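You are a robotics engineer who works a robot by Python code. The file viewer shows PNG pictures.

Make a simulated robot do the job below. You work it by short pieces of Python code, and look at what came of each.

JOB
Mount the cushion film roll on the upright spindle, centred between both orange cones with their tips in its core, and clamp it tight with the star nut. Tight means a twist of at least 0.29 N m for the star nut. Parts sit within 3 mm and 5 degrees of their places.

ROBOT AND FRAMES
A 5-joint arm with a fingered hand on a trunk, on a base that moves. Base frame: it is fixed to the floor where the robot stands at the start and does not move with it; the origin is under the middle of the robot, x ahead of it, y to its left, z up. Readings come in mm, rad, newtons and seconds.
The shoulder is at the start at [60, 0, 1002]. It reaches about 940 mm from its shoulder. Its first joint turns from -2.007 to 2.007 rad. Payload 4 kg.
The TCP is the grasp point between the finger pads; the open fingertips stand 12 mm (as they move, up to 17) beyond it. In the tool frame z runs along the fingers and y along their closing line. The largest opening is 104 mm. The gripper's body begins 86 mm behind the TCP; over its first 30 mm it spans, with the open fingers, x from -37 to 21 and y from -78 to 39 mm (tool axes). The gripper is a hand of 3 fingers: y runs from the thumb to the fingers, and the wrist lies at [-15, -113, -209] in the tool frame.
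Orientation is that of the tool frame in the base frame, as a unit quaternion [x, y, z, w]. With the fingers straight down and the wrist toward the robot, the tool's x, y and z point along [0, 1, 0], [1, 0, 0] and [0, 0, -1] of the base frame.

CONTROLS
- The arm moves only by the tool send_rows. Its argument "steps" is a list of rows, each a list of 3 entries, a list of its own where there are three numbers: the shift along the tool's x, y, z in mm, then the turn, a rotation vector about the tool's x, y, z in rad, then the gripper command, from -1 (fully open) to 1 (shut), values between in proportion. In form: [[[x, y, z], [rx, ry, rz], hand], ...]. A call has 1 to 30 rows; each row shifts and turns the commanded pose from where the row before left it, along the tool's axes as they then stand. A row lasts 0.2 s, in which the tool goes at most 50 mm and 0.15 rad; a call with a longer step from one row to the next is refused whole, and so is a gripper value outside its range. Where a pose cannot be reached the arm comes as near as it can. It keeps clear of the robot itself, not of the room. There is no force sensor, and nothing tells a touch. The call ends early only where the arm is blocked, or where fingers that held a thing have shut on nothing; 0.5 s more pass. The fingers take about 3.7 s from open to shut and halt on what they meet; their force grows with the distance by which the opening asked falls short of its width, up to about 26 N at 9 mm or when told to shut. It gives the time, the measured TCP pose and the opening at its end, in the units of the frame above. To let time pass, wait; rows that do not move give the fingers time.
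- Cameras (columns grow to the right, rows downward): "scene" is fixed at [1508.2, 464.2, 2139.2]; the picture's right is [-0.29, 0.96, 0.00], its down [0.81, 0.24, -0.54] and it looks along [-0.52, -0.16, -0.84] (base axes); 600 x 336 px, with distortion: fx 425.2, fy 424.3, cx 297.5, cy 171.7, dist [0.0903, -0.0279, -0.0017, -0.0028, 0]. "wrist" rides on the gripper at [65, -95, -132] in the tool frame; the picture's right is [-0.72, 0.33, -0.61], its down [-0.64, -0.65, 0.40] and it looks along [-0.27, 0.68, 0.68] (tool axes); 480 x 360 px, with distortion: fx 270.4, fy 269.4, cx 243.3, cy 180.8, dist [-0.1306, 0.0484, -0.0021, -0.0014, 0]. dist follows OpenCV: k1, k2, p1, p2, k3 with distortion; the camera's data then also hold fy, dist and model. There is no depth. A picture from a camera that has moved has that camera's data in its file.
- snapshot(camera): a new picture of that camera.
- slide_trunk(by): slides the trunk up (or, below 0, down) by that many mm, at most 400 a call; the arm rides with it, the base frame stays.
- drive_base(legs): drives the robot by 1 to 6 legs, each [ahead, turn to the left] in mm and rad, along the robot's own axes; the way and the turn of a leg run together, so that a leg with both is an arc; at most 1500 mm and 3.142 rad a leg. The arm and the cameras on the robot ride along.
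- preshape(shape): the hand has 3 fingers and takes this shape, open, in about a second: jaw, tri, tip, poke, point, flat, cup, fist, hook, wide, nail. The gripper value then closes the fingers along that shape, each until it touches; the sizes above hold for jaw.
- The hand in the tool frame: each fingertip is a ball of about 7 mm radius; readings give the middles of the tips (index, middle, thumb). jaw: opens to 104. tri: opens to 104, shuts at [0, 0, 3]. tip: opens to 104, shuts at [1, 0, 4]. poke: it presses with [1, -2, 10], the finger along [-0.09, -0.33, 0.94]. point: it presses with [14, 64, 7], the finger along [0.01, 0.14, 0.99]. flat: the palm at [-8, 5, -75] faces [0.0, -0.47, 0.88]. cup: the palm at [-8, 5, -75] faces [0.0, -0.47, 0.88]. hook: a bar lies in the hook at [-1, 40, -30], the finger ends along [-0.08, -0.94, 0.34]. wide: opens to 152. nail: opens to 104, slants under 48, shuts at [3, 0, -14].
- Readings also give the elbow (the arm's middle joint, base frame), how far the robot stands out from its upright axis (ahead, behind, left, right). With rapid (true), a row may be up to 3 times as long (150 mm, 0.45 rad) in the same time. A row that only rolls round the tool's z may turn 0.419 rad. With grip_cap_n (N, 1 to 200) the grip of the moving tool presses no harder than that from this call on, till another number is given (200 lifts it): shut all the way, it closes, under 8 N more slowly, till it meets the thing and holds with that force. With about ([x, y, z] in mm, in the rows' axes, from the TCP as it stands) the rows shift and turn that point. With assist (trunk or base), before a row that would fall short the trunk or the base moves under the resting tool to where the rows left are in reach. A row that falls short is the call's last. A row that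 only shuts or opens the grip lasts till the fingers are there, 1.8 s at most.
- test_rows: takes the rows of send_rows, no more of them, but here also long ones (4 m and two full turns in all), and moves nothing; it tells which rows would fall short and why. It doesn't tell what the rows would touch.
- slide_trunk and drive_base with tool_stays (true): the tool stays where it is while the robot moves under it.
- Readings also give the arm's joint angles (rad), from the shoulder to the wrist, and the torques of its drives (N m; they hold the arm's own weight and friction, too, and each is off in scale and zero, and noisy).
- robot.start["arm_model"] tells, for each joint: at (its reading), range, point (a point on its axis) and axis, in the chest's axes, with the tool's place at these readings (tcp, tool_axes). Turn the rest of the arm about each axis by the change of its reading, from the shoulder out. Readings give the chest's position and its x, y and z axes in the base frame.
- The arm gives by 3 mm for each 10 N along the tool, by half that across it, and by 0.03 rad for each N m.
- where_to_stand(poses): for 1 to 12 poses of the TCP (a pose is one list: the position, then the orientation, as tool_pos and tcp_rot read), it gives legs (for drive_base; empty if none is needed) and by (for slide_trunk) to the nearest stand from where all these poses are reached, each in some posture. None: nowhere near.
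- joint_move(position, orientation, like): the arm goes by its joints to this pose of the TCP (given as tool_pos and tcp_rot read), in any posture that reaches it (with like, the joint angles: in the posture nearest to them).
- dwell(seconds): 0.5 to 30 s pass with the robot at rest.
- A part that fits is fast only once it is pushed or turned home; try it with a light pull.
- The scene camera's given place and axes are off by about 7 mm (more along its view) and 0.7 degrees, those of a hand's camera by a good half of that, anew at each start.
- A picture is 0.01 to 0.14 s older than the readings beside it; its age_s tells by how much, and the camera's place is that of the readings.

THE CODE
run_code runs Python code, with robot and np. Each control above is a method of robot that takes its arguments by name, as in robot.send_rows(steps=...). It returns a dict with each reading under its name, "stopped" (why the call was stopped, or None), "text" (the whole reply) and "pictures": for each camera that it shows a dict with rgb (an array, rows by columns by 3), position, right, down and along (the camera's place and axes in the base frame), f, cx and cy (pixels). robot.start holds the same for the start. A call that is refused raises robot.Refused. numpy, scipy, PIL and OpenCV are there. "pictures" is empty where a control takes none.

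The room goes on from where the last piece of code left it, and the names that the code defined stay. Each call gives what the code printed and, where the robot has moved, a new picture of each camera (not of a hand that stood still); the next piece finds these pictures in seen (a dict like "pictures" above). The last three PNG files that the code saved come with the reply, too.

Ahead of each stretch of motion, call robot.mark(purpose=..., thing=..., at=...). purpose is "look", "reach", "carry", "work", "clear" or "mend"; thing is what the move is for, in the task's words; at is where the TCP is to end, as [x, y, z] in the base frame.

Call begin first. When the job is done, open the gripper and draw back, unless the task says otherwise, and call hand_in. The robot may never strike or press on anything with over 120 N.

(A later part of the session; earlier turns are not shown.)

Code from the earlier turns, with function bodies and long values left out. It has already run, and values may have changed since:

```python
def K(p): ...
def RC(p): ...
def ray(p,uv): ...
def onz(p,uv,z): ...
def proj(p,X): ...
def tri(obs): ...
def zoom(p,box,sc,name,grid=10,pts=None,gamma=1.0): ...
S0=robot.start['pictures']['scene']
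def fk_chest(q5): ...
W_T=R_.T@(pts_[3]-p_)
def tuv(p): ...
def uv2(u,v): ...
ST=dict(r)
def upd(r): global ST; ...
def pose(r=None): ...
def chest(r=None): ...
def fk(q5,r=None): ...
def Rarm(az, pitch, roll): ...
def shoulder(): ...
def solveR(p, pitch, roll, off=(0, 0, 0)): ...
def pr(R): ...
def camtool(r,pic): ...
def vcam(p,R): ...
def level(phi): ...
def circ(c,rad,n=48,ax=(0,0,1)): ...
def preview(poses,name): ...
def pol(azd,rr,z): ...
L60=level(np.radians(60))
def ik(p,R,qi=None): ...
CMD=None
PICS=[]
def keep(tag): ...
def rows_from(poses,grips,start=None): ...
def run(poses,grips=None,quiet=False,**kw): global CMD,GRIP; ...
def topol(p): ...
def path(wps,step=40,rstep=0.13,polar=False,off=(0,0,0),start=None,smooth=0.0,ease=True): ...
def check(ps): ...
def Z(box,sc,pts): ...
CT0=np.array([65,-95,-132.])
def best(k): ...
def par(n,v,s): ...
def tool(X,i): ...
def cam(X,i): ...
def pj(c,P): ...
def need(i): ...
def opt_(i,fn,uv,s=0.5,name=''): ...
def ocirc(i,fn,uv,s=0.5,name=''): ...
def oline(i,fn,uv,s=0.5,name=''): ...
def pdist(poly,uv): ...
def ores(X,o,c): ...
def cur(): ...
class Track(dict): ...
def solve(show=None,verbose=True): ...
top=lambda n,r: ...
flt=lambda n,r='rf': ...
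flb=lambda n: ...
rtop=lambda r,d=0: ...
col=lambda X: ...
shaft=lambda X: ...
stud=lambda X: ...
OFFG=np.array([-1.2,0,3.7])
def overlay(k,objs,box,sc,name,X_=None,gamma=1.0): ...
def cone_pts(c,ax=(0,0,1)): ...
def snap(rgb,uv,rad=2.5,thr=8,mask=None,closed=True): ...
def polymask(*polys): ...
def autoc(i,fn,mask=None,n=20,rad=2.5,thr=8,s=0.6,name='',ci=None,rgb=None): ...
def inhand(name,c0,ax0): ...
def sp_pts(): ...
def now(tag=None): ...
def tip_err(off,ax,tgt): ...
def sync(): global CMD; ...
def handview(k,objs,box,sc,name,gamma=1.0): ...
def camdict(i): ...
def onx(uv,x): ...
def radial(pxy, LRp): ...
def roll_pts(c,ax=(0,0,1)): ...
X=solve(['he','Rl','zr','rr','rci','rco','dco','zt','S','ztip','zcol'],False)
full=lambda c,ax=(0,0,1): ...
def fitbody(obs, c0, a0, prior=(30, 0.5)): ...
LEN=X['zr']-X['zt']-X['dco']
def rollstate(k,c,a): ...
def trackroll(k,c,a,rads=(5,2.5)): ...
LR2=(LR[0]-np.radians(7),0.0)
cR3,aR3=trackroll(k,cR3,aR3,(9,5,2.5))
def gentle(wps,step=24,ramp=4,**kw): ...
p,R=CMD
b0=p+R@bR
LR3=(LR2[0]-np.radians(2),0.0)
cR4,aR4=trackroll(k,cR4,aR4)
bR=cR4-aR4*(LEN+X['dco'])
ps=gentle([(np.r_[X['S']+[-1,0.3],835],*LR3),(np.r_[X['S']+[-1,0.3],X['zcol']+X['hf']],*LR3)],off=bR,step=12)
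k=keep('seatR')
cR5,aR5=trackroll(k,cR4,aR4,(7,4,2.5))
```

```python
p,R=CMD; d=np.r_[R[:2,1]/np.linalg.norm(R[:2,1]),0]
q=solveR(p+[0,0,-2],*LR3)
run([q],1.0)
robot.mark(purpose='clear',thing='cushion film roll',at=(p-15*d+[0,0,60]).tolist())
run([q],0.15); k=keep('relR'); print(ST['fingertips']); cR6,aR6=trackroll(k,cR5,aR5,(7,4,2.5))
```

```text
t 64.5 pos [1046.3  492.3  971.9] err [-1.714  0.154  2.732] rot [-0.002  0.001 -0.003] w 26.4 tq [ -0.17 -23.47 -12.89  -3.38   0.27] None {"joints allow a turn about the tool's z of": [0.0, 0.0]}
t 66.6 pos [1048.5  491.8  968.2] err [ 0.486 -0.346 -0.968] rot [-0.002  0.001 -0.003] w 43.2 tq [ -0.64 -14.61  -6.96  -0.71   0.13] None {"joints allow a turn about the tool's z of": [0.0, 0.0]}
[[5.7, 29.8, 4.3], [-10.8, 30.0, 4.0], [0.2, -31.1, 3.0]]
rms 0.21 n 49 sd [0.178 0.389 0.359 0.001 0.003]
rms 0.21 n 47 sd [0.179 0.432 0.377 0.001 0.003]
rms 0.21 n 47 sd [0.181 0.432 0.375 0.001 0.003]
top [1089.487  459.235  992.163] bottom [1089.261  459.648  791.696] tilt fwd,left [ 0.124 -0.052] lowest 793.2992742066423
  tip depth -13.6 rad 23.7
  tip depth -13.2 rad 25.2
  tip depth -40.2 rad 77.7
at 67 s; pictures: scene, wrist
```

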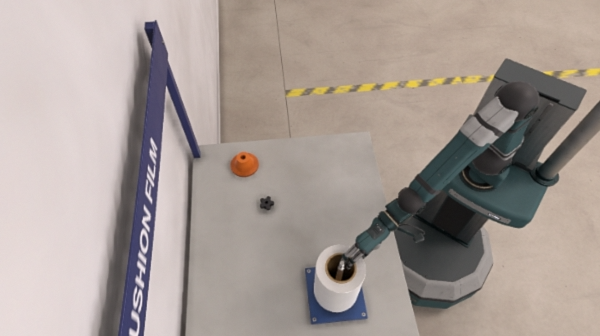

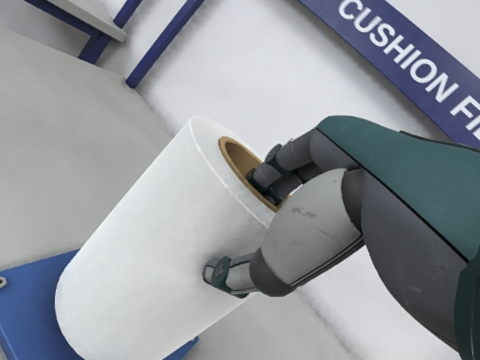

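```python
ZTOP=992.2
L78=level(np.radians(78)); print(np.degrees(L78))
gB=np.r_[X['B'],X['zt']+28]
pg,Rg=solveR(gB,*L78,OFFG); print(pg,ik(pg,Rg),'wrist',pg+Rg@W_T-[0,0,X['zt']])
preB=pg-70*Rg[:,2]+[0,0,22]
sync(); p,R=CMD
out=path([(p-3*d+[0,0,5],*LR3),(p-4*d+[0,0,32],*LR3)],step=14,ease=False)
ps=path([(p-25*d+[0,0,85],*LR3),((930,400,1045),LR3[0],0.45),((770,200,900),*L60),(preB,*L78)],smooth=0.6,step=44,rstep=0.14,start=out[-1]); check(out+ps)
for q,Rq in out+ps:
    T=q+np.array(ST['fingertips'])@Rq.T; print(q.round(0),np.linalg.norm(T[:,:2]-X['S'],axis=1).round(0),(T[:,2]-ZTOP).round(0))
OBJ=[circ(np.r_[X['B'],750],55),circ(np.r_[X['B'],806],25),circ(X['N'],25)]
preview(ps[-6:],'a.png')
zoom(PICS[0]['s'],(380,140,470,215),10,'b.png',10,pj(cam(X,'s'),circ(tool(X,0)[0]+tool(X,0)[1]@W_T,45,40,S0['along'])),gamma=0.7)
```

```text
[ 9.561 82.71 ]
[697.998   3.013 781.006] (array([ 1.164,  1.325,  1.084, -0.672,  1.444]), 0.01) wrist [642.924 233.322  58.732]
22 rows; worst 0.04 qmin [ 0.345 -0.039  1.447 -0.816 -0.   ] qmax [ 1.217  1.107  2.199 -0.112  1.444]
[1047.  494.  979.] [26. 27. 80.] [ -3.  -3. -30.]
[1047.  494.  990.] [26. 27. 80.] [  8.   8. -19.]
[1046.  494. 1001.] [27. 28. 81.] [18. 19. -8.]
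[1040.  499. 1021.] [34. 35. 89.] [38. 38. 12.]
[1018.  493. 1050.] [ 49.  57. 103.] [68. 68. 41.]
[ 996.  471. 1051.] [ 70.  84. 113.] [69. 67. 42.]
[ 975.  448. 1049.] [ 99. 115. 126.] [67. 64. 41.]
[ 954.  426. 1047.] [131. 147. 144.] [65. 60. 39.]
[ 933.  402. 1042.] [165. 180. 163.] [60. 54. 35.]
[ 912.  378. 1029.] [199. 213. 185.] [46. 39. 23.]
[ 892.  353. 1011.] [233. 246. 209.] [28. 19.  6.]
[872. 327. 992.] [268. 280. 234.] [  9.  -1. -11.]
[851. 301. 973.] [304. 313. 262.] [-11. -22. -28.]
[829. 274. 954.] [340. 347. 292.] [-32. -44. -46.]
[808. 247. 934.] [376. 382. 323.] [-53. -66. -63.]
[785. 219. 914.] [414. 417. 357.] [-74. -88. -81.]
[761. 189. 895.] [452. 454. 393.] [ -94. -109.  -99.]
[737. 159. 877.] [491. 492. 431.] [-112. -126. -116.]
[713. 129. 860.] [529. 530. 469.] [-128. -144. -133.]
[689.  99. 843.] [568. 568. 507.] [-145. -161. -150.]
[664.  69. 826.] [607. 607. 546.] [-162. -178. -167.]
[652.  54. 818.] [626. 626. 565.] [-170. -186. -175.]
at 67 s; pictures: a.png, b.png
```

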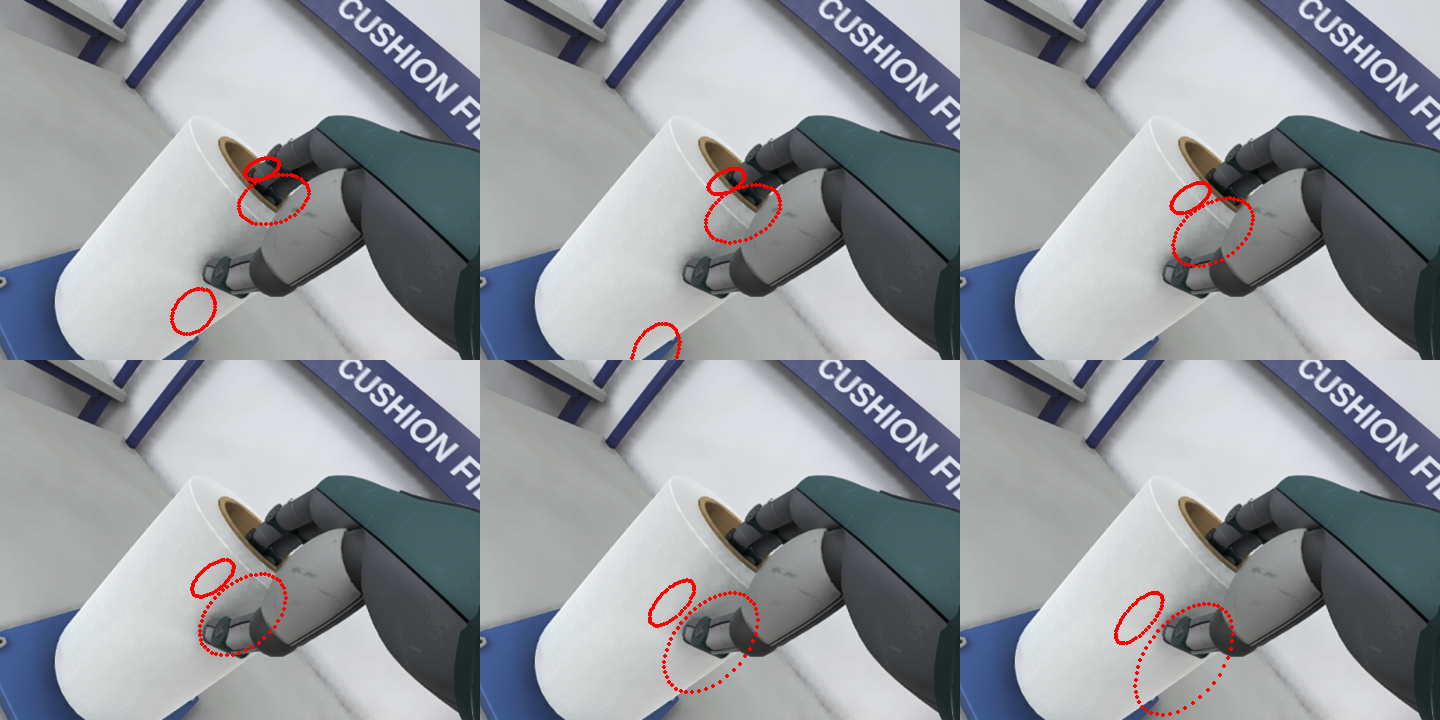

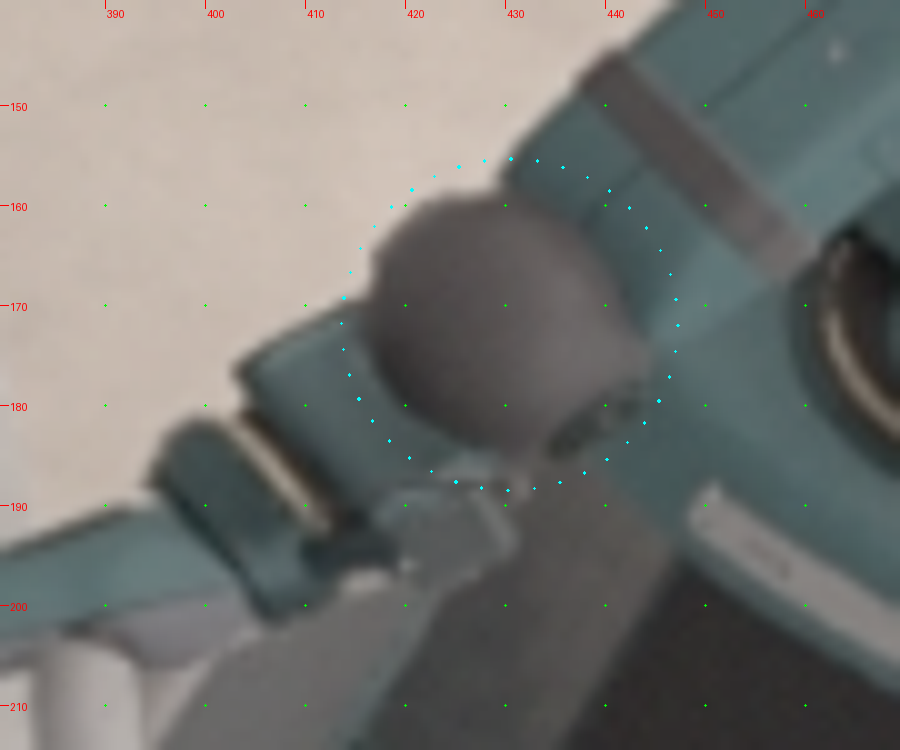

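```python
L80=level(np.radians(80))
pg,Rg=solveR(gB,*L80,OFFG); preB=pg-70*Rg[:,2]+[0,0,22]
ps=path([(p-25*d+[0,0,85],*LR3),((930,400,1045),LR3[0],0.45),((770,200,900),*L60),(preB,*L80)],smooth=0.6,step=44,rstep=0.14,start=out[-1])
run(out+ps[:2]); k=keep('outR'); iOut=len(PICS)-1
overlay(k,full(np.r_[X['S'],ZTOP])+sp_pts()[:2],(60,120,330,360),4,'a.png')
robot.mark(purpose='reach',thing='upper orange cone',at=gB.tolist())
run(ps[2:-5]); k=keep('nut2'); iN2=len(PICS)-1; zoom(k['w'],(150,270,240,360),12,'b.png',gamma=0.55)
run(ps[-5:],-1.0); k=keep('preB'); iB=len(PICS)-1
overlay(k,cone_pts(np.r_[X['B'],X['zt']]),(120,200,300,360),6,'c.png')
```

```text
t 68.2 pos [1015.8  492.7 1048.3] err [-2.045 -0.06  -1.963] rot [-0.     0.005 -0.001] w 43.2 tq [  0.55 -10.94  -7.84  -0.76   0.01] None {"joints allow a turn about the tool's z of": [0.0, 0.0]}
t 71.2 pos [762.3 190.6 891.1] err [ 1.212  1.55  -2.952] rot [0.002 0.001 0.002] w 43.1 tq [  0.28 -22.48  -5.73  -0.82  -0.11] None {"joints allow a turn about the tool's z of": [0.0, 0.0]}
t 72.9 pos [650.3  56.3 813.7] err [-1.614  1.93  -1.342] rot [ 0.008  0.002 -0.004] w 98.3 tq [  0.6  -29.25  -5.69  -0.88  -0.07] None {"joints allow a turn about the tool's z of": [0.349, 0.0]}
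at 73 s; pictures: scene, wrist, a.png, b.png, c.png
```

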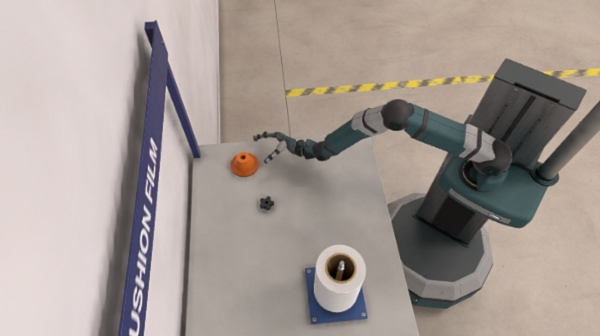

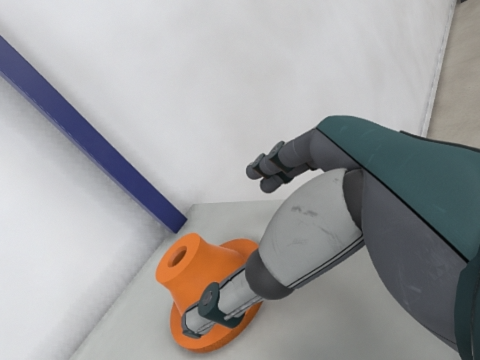

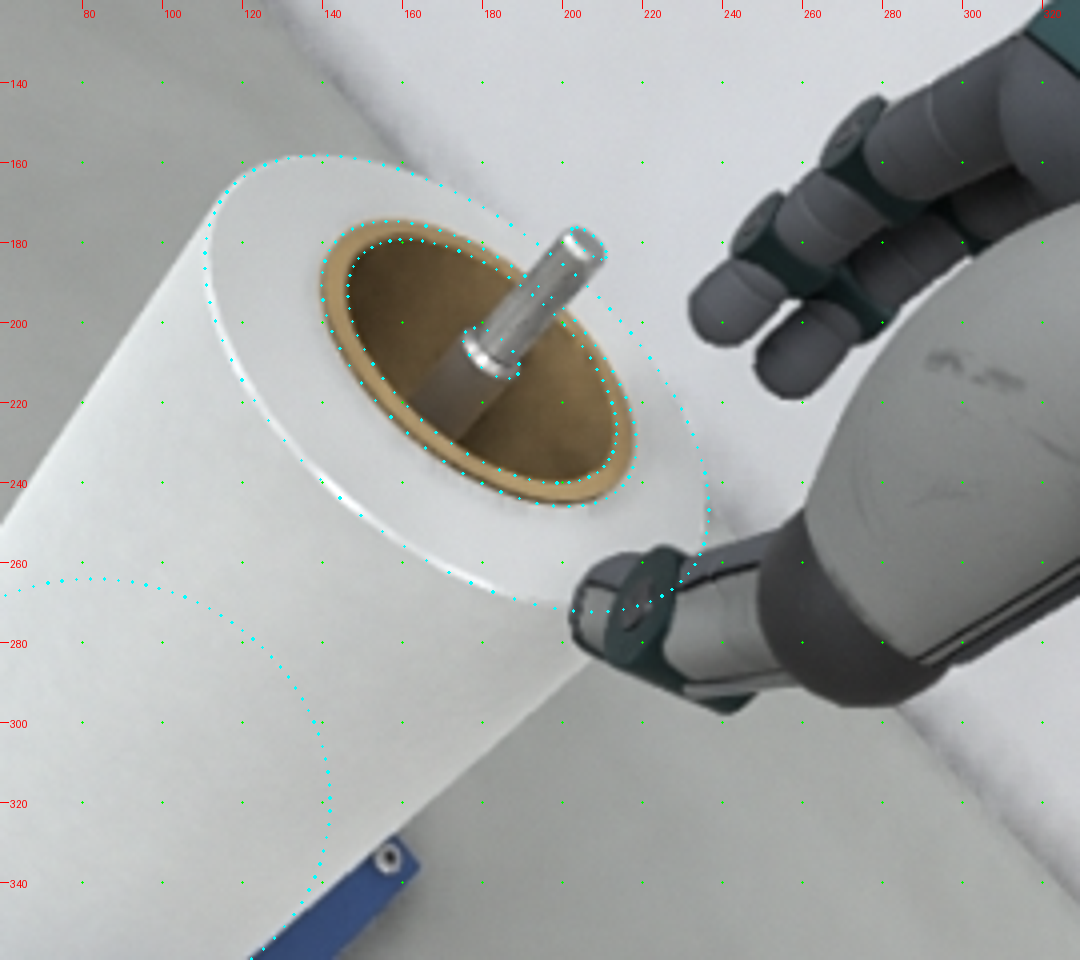

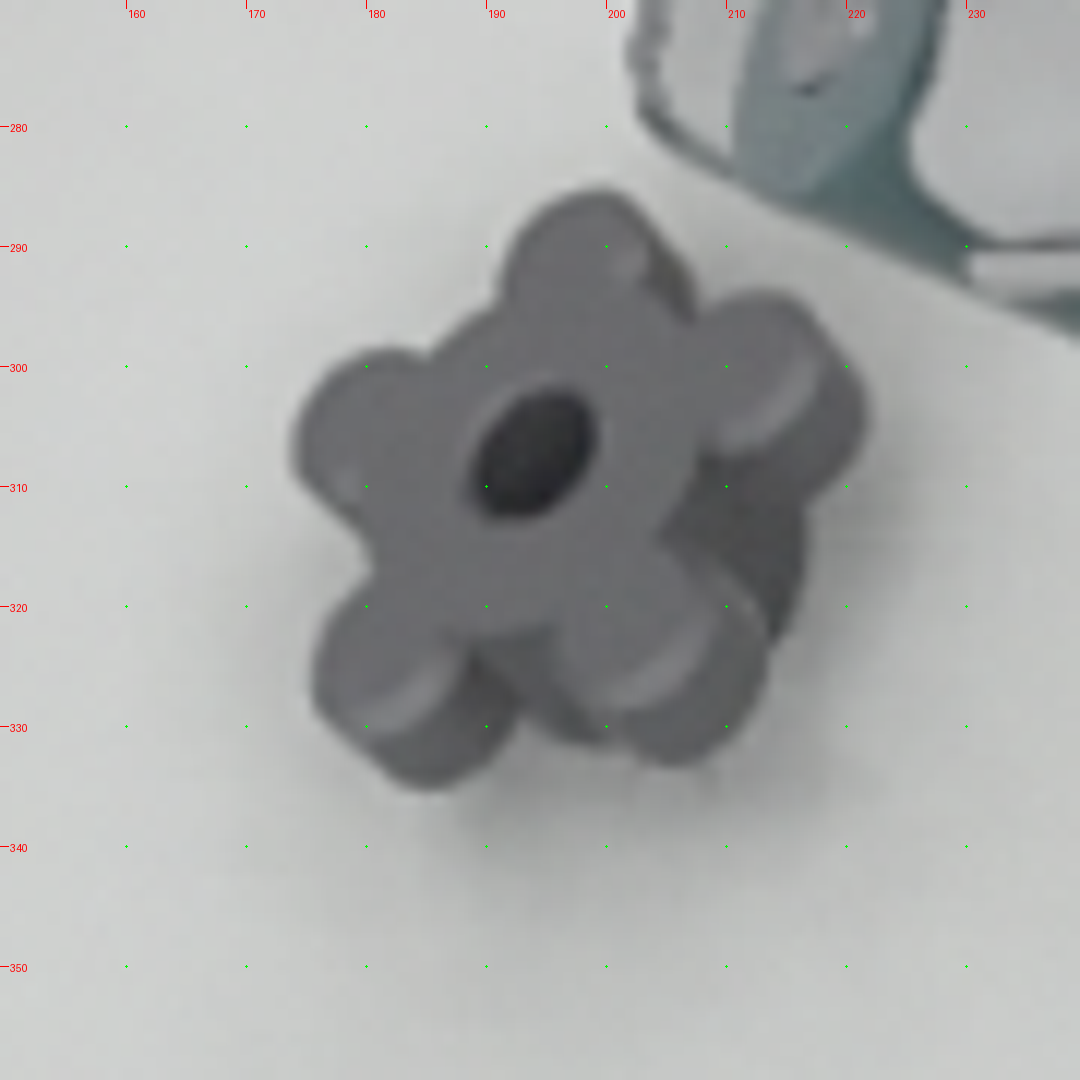

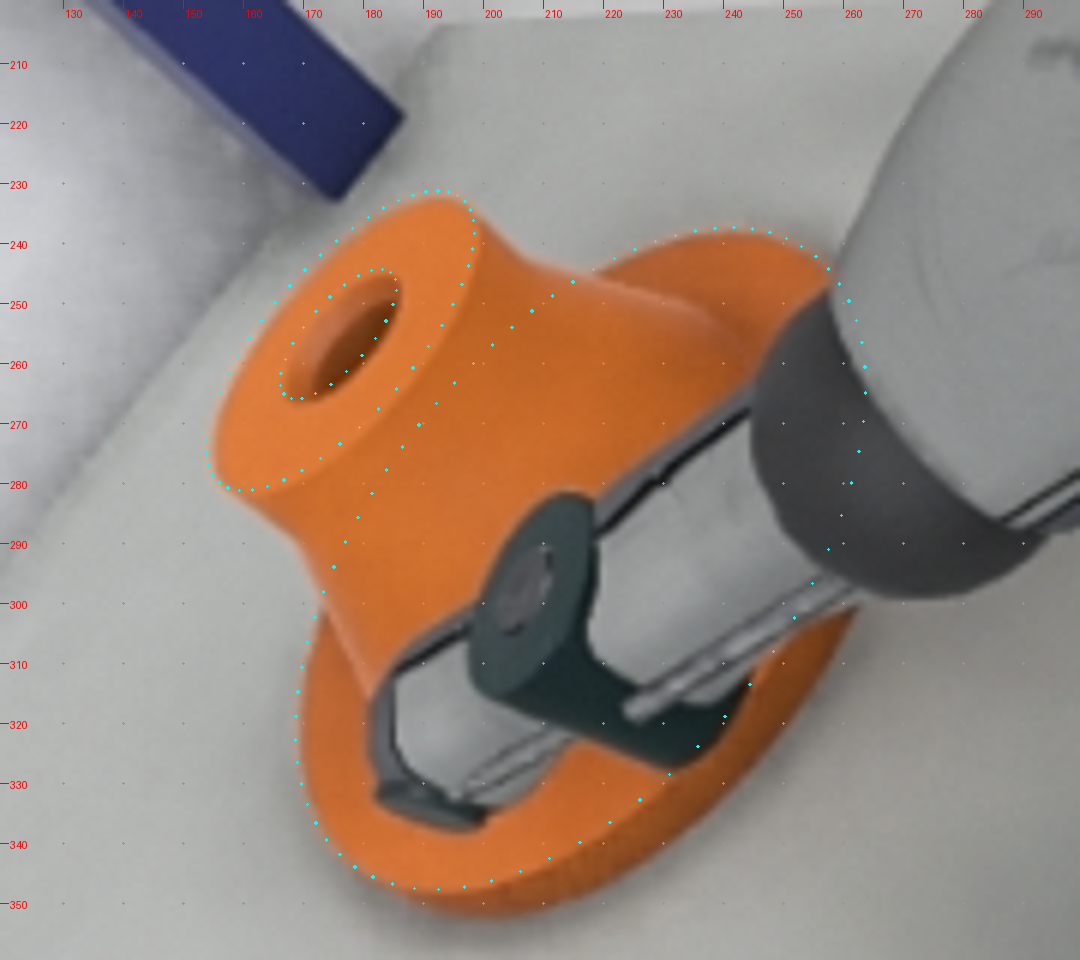

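```python
HM5=polymask([(180,332),(182,312),(212,280),(258,250),(275,212),(300,182),(256,195),(245,172),(280,135),(325,115),(480,148),(480,360),(460,360),(390,300),(365,245),(280,302),(235,329),(198,339)])
autoc(iB,top('B','rn'),HM5);autoc(iB,flt('B'),HM5,n=28,rad=2);autoc(iB,top('B','rch'),HM5,n=10,rad=1.5)
ocirc(iB,flb('B'),Z((120,200),6,[(490,921),(600,893),(720,810),(830,665)]),0.6,'Bflb')
opt_(iOut,lambda X:np.r_[X['S'],X['ztip']],Z((60,120),4,[(587,243)]),0.6,'tip')
oline(iOut,stud,Z((60,120),4,[(500,304),(545,341),(550,244),(590,282)]),0.6,'stud')
opt_(iN2,lambda X:X['N'],Z((150,270),12,[(531,451)]),0.5,'nut')
X=solve(['he','B','zt','hf','hc','S','ztip','N','n%d'%iB],False)
gB=np.r_[X['B'],X['zt']+28]
CMD=(tool(X,iB)[0],CMD[1])
Rg=solveR(gB,*L80,OFFG)[1]
ps=path([(gB-35*Rg[:,2]+[0,0,3],*L80),(gB+[0,0,0.5],*L80)],off=OFFG,step=22,smooth=0.3); check(ps); run(ps); k=keep('atB')
p,R=best(k); print(p+R@OFFG-gB,(p+np.array(ST['fingertips'])@R.T)-np.r_[X['B'],X['zt']])
overlay(k,cone_pts(np.r_[X['B'],X['zt']]),(160,150,340,330),6,'a.png')
```

```text
he [-0.0964, -2.2132, -1.256, 0.0024, 0.0045, 0.0053] +- [0.369 0.592 0.62  0.001 0.001 0.001]
zt [749.7111] +- [0.942]
B [700.2266, -0.4248] +- [0.493 1.148]
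hc [56.2372] +- [0.324]
hf [8.0844] +- [0.307]
S [1088.6646, 459.0381] +- [0.561 0.697]
ztip [1031.9658] +- [0.73]
N [844.0998, 139.7547, 773.747] +- [0.945 1.535 1.878]
n29 [-0.1202, -0.2101, 0.5292, -0.0001, 0.0002, 0.0] +- [0.385 0.42  0.422 0.001 0.001 0.001]
cost 94.06024017633811
5 rows; worst 0.01 qmin [ 1.164  1.154  1.068 -0.849  1.465] qmax [ 1.213  1.346  1.404 -0.704  1.465]
t 74.2 pos [700.5   0.  782.1] err [ 2.568 -2.132  2.065] rot [0.001 0.    0.002] w 98.3 tq [  0.03 -31.98  -6.55  -0.93  -0.02] None {"joints allow a turn about the tool's z of": [0.349, 0.0]}
[ 1.485 -2.094  2.109] [[-41.191 -41.379  36.989]
 [-42.978 -40.284  19.978]
 [ 44.007  37.808  32.064]]
at 74 s; pictures: scene, wrist, a.png
```

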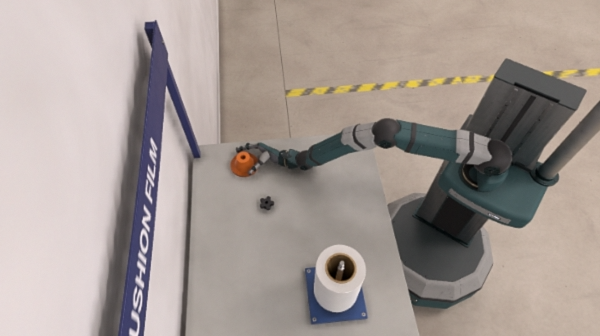

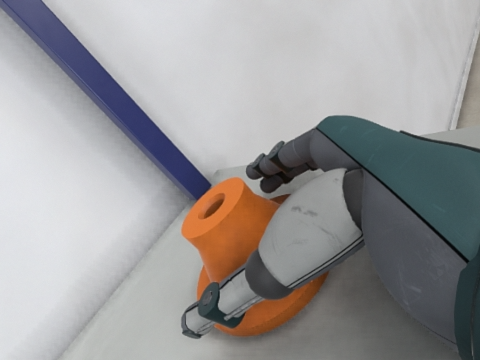

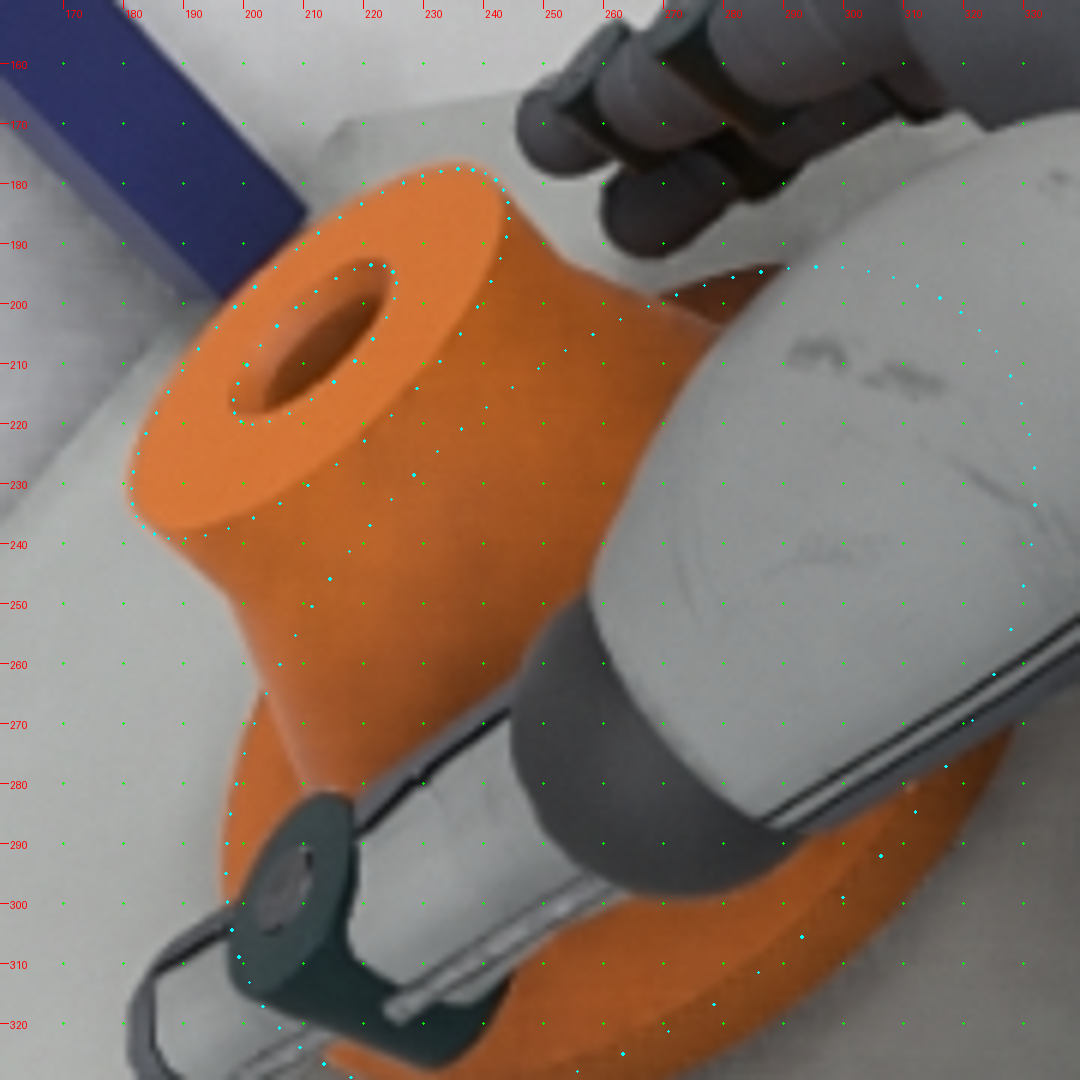

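```python
i=len(PICS)-1
autoc(i,top('B','rn'),HM5,rad=3);autoc(i,flt('B'),HM5,n=28,rad=3)
X=solve(['he','B','zt','n%d'%i],False); p,R=tool(X,i); gB=np.r_[X['B'],X['zt']+28]; e=p+R@OFFG-gB; print(e,R.T@e)
q=solveR(CMD[0]-0.8*e,*L80)
run([q,q],[-0.8,1.0],grip_cap_n=16); k=keep('gripB'); print(ST['fingertips'])
overlay(k,cone_pts(np.r_[X['B'],X['zt']]),(160,150,340,350),5,'a.png')
p,R=best(k); cB=R.T@(np.r_[X['B'],X['zt']]-p); aB=R[2].copy()
if 45<ST['grip_width']<75:
    robot.mark(purpose='carry',thing='upper orange cone',at=[1088,459,1032])
    ps=path([(CMD[0]+[3,8,35],*L80)],step=15); run(ps); k=keep('liftB'); print(ST['fingertips'])
    handview(k,cone_pts(cB,aB),(160,150,340,350),5,'b.png')
```

```text
he [-0.0456, -2.4983, -1.4726, 0.0029, 0.0045, 0.0056] +- [0.366 0.55  0.557 0.001 0.001 0.001]
zt [749.8813] +- [0.784]
B [700.2269, -0.6287] +- [0.399 0.964]
n30 [0.117, 0.5681, -0.323, -0.0, -0.0001, -0.0001] +- [0.346 0.425 0.368 0.001 0.001 0.001]
cost 100.1775004537719
[ 1.602 -1.322  1.615] [ 1.95  -0.305  1.739]
t 76.6 pos [697.5   1.9 779.9] err [ 0.849 -1.289  1.157] rot [0.002 0.002 0.   ] w 60.2 tq [ -0.79 -30.01  -6.47  -0.73  -0.06] None {"joints allow a turn about the tool's z of": [0.349, 0.0]}
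[[6.1, 35.0, 4.3], [-10.8, 41.0, 3.4], [1.4, -37.8, 3.0]]
t 77.8 pos [700.7   9.6 812.5] err [ 1.049 -1.589 -1.243] rot [ 0.002 -0.002  0.003] w 59.9 tq [  0.05 -32.41  -7.98  -1.16   0.04] None {"joints allow a turn about the tool's z of": [0.349, 0.0]}
[[6.1, 35.0, 4.3], [-10.8, 41.0, 3.4], [1.3, -37.8, 2.5]]
at 78 s; pictures: scene, wrist, a.png, b.png
```

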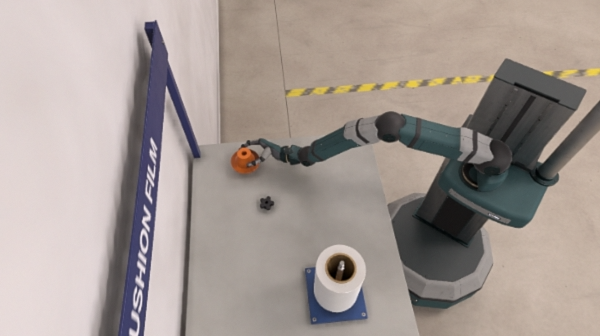

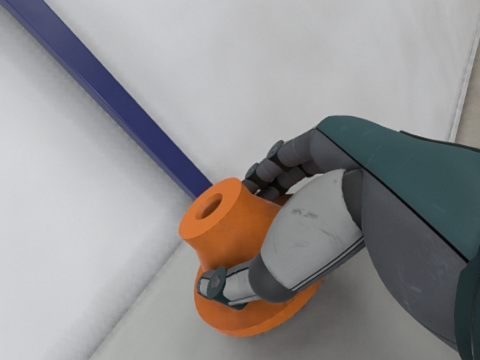

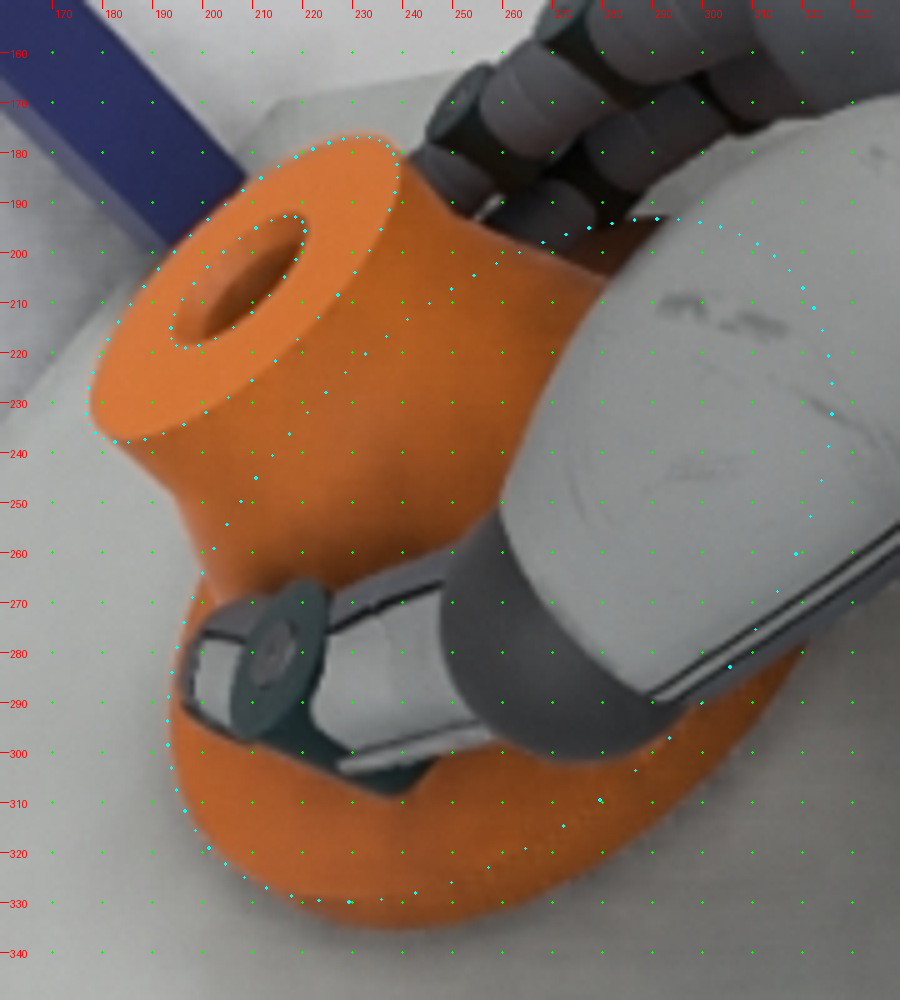

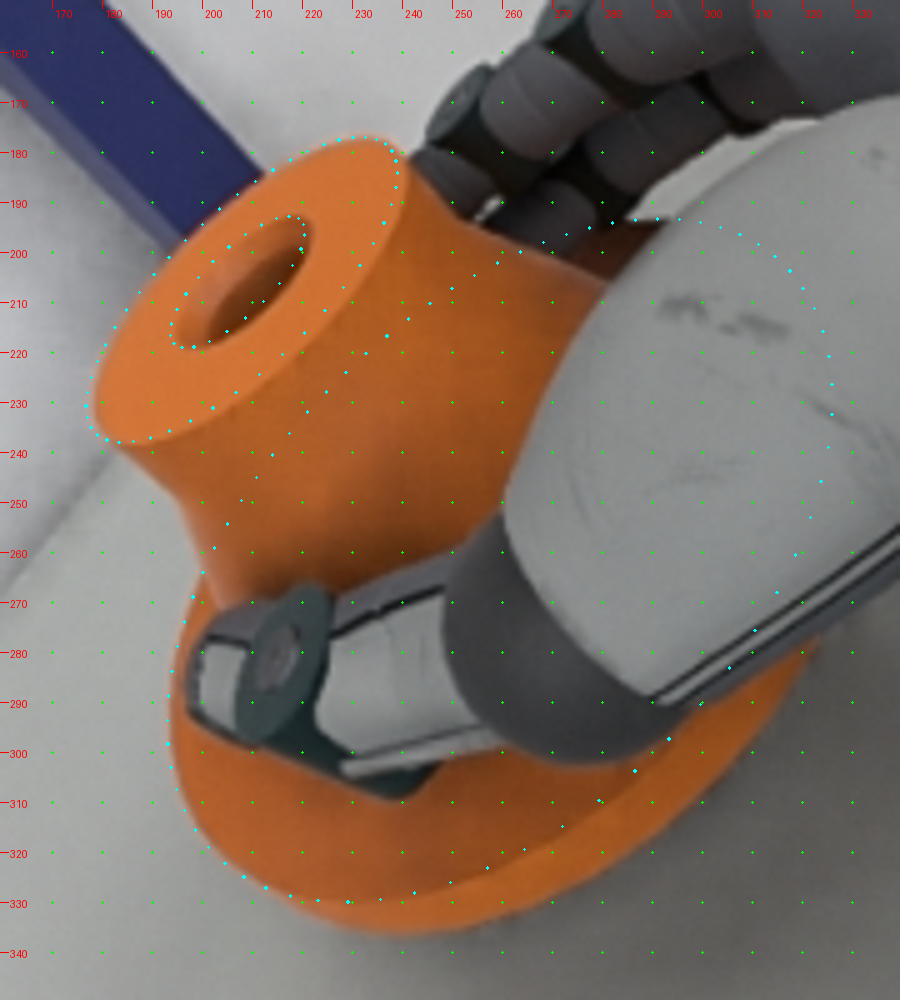

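```python
LF=(-L80[0],L80[1]-np.pi)
sync()
ps=path([(pol(-81,815,865),L80[0]*0.8,L80[1]-0.15),(pol(-58,670,1060),LF[0]*0.9,LF[1]+0.15),(pol(-43,622,1078),*LF)],polar=True,off=OFFG,smooth=0.8,step=40,rstep=0.145); check(ps)
for q,Rq in ps[::2]: cc=q+Rq@CT0; print(q.round(0),'cam',cc.round(0),np.linalg.norm(cc[:2]-X['S']).round(0),'low',min((q+o@Rq.T)[:,2].min() for o in cone_pts(cB,aB)).round(0))
print(robot.test_rows(steps=rows_from(ps[:30],[1]*len(ps[:30])))['text'])
run(ps); k=keep('flipB'); print(ST['fingertips']); iF=len(PICS)-1
p,R=best(k); handview(k,cone_pts(cB,aB)+[(o-p)@R for o in sp_pts()[:2]+roll_pts(np.r_[X['S'],ZTOP])[:1]],(110,90,350,350),4,'a.png')
```

```text
27 rows; worst 0.01 qmin [ 0.359  0.309  1.236 -1.06  -1.677] qmax [ 1.151  1.19   2.182 -0.725  1.416]
[708.  17. 829.] cam [700. 169. 915.] 485.0 low 805.0
[738.  43. 877.] cam [741. 200. 954.] 434.0 low 839.0
[766.  63. 897.] cam [777. 225. 962.] 390.0 low 847.0
[793.  84. 916.] cam [809. 251. 965.] 349.0 low 858.0
[818. 105. 935.] cam [835. 277. 964.] 312.0 low 874.0
[843. 128. 953.] cam [854. 303. 962.] 282.0 low 893.0
[865. 152. 972.] cam [867. 326. 959.] 258.0 low 917.0
[886. 176. 990.] cam [874. 347. 956.] 242.0 low 945.0
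[ 906.  201. 1009.] cam [877. 365. 956.] 232.0 low 971.0
[ 924.  226. 1027.] cam [876. 380. 959.] 228.0 low 990.0
[ 941.  252. 1046.] cam [872. 392. 966.] 227.0 low 1011.0
[ 977.  300. 1062.] cam [886. 422. 977.] 206.0 low 1033.0
[1022.  363. 1070.] cam [914. 470. 984.] 175.0 low 1043.0
[1050.  413. 1076.] cam [931. 507. 989.] 165.0 low 1050.0
every row is in reach
fingertips at the last pose, as now bent (base frame): [[1085.0, 417.0, 1072.0], [1090.0, 421.0, 1089.0], [1013.0, 402.0, 1078.0]]
t 83.6 pos [1050.   411.7 1076.1] err [-0.109 -1.775 -0.076] rot [-0.001 -0.002 -0.   ] w 59.1 tq [ -0.49 -18.36  -7.35  -1.26  -0.05] None {"joints allow a turn about the tool's z of": [0.349, 0.0]}
[[6.1, 35.0, 4.3], [-10.1, 40.1, 3.2], [1.4, -37.8, 2.2]]
at 84 s; pictures: scene, wrist, a.png
```

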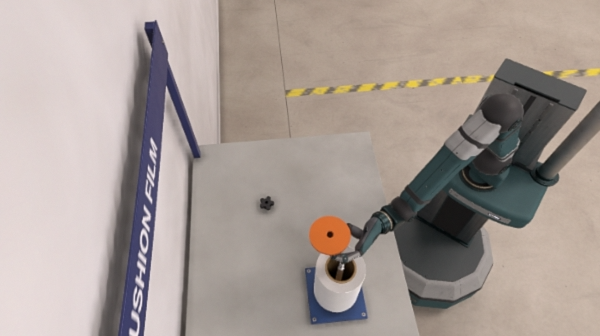

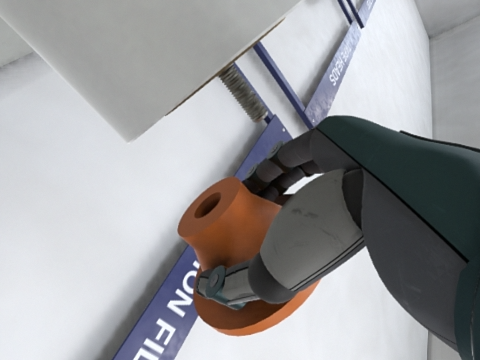

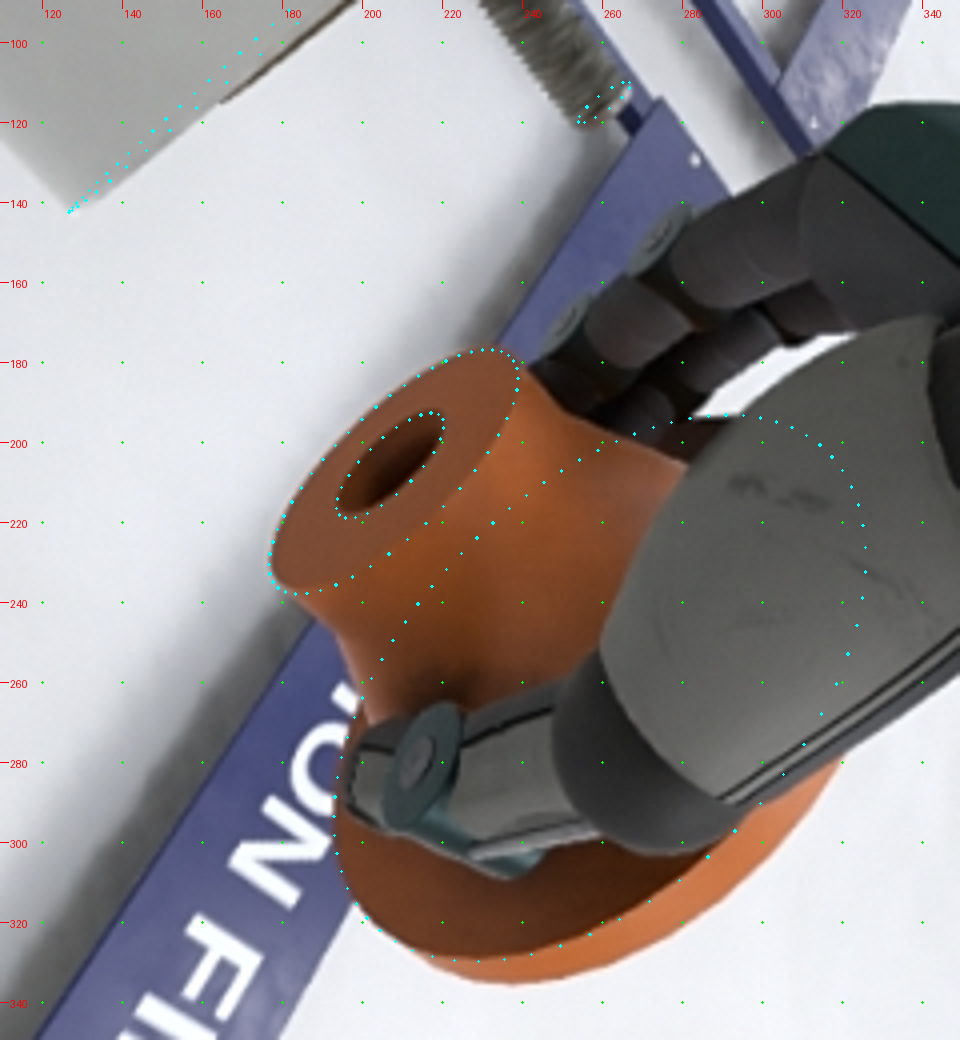

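```python
HM6=polymask([(196,292),(198,274),(220,264),(250,258),(275,212),(256,195),(242,182),(245,170),(280,135),(325,115),(480,148),(480,360),(460,360),(390,300),(365,245),(280,304),(238,310)])
def trackcone(k,c,a,mask,rads=(3,2)):
    ct=cam(cur(),'t'); rgb=k['w']['rgb']
    for rad in rads:
        obs=[]; v=ct[0]-c; v-=a*(v@a); v/=np.linalg.norm(v); w=np.cross(a,v)
        for h,r,t in [(X['hc'],X['rn'],np.linspace(-3.1,3.1,30)),(X['hc'],X['rch'],np.linspace(-3,3,14)),(X['hf'],X['rf'],np.linspace(-1.9,1.9,30)),(0,X['rf'],np.linspace(-1.15,1.15,20))]:
            P=c+a*h+r*(np.outer(np.cos(t),v)+np.outer(np.sin(t),w)); obs.append((ct,'c',h,r,snap(rgb,pj(ct,P),rad,10,mask,False)))
        c,a=fitbody(obs,c,a)
    return c,a
b=(110,90)
opt_(iF,lambda X:np.r_[X['S'],X['ztip']],Z(b,4,[(609,108)]),0.7,'tip')
X=solve(['he','S','ztip'],False); TIP=np.r_[X['S'],X['ztip']]
cB,aB=trackcone(PICS[iF],cB,aB,HM6); nB=cB+aB*X['hc']; p,R=tool(X,iF); print(cB,R@aB,p+R@nB-TIP)
zoom(PICS[iF]['w'],(205,50,285,130),12,'b.png',gamma=0.7)
CMD=(p,CMD[1])
ps=path([(TIP+[0,0,12],*LF),(TIP+[0,0,5],*LF)],off=nB,step=26,smooth=0.15); run(ps)
e=tip_err(nB,aB,TIP); k=PICS[-1]; p,R=best(k)
handview(k,cone_pts(cB,aB)[:2]+[(o-p)@R for o in sp_pts()[:2]]+[nB+np.outer(np.arange(0,50,4),aB)],(140,140,270,260),8,'a.png',gamma=0.7)
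```

```text
he [0.1076, -2.6793, -1.7367, 0.0028, 0.0046, 0.0055] +- [0.335 0.499 0.494 0.001 0.001 0.001]
S [1088.3972, 459.4768] +- [0.468 0.462]
ztip [1032.6173] +- [0.444]
cost 100.7240602340826
rms 0.47 n 64 sd [0.087 0.128 0.244 0.003 0.003]
rms 0.23 n 63 sd [0.086 0.128 0.234 0.003 0.003]
[-28.601  -0.481   8.41 ] [ 0.008  0.006 -1.   ] [-37.173 -49.874  17.756]
t 85.0 pos [1084.9  462.5 1064.2] err [-2.548  0.125 -0.073] rot [ 0.001 -0.     0.001] w 59.2 tq [ -0.44 -18.93  -6.68  -1.27  -0.08] None {"joints allow a turn about the tool's z of": [0.349, 0.0]}
point [1087.175  459.909 1037.748] rel [-1.222  0.432  5.13 ] axis [ 0.006  0.007 -1.   ]
at 85 s; pictures: scene, wrist, b.png, a.png
```

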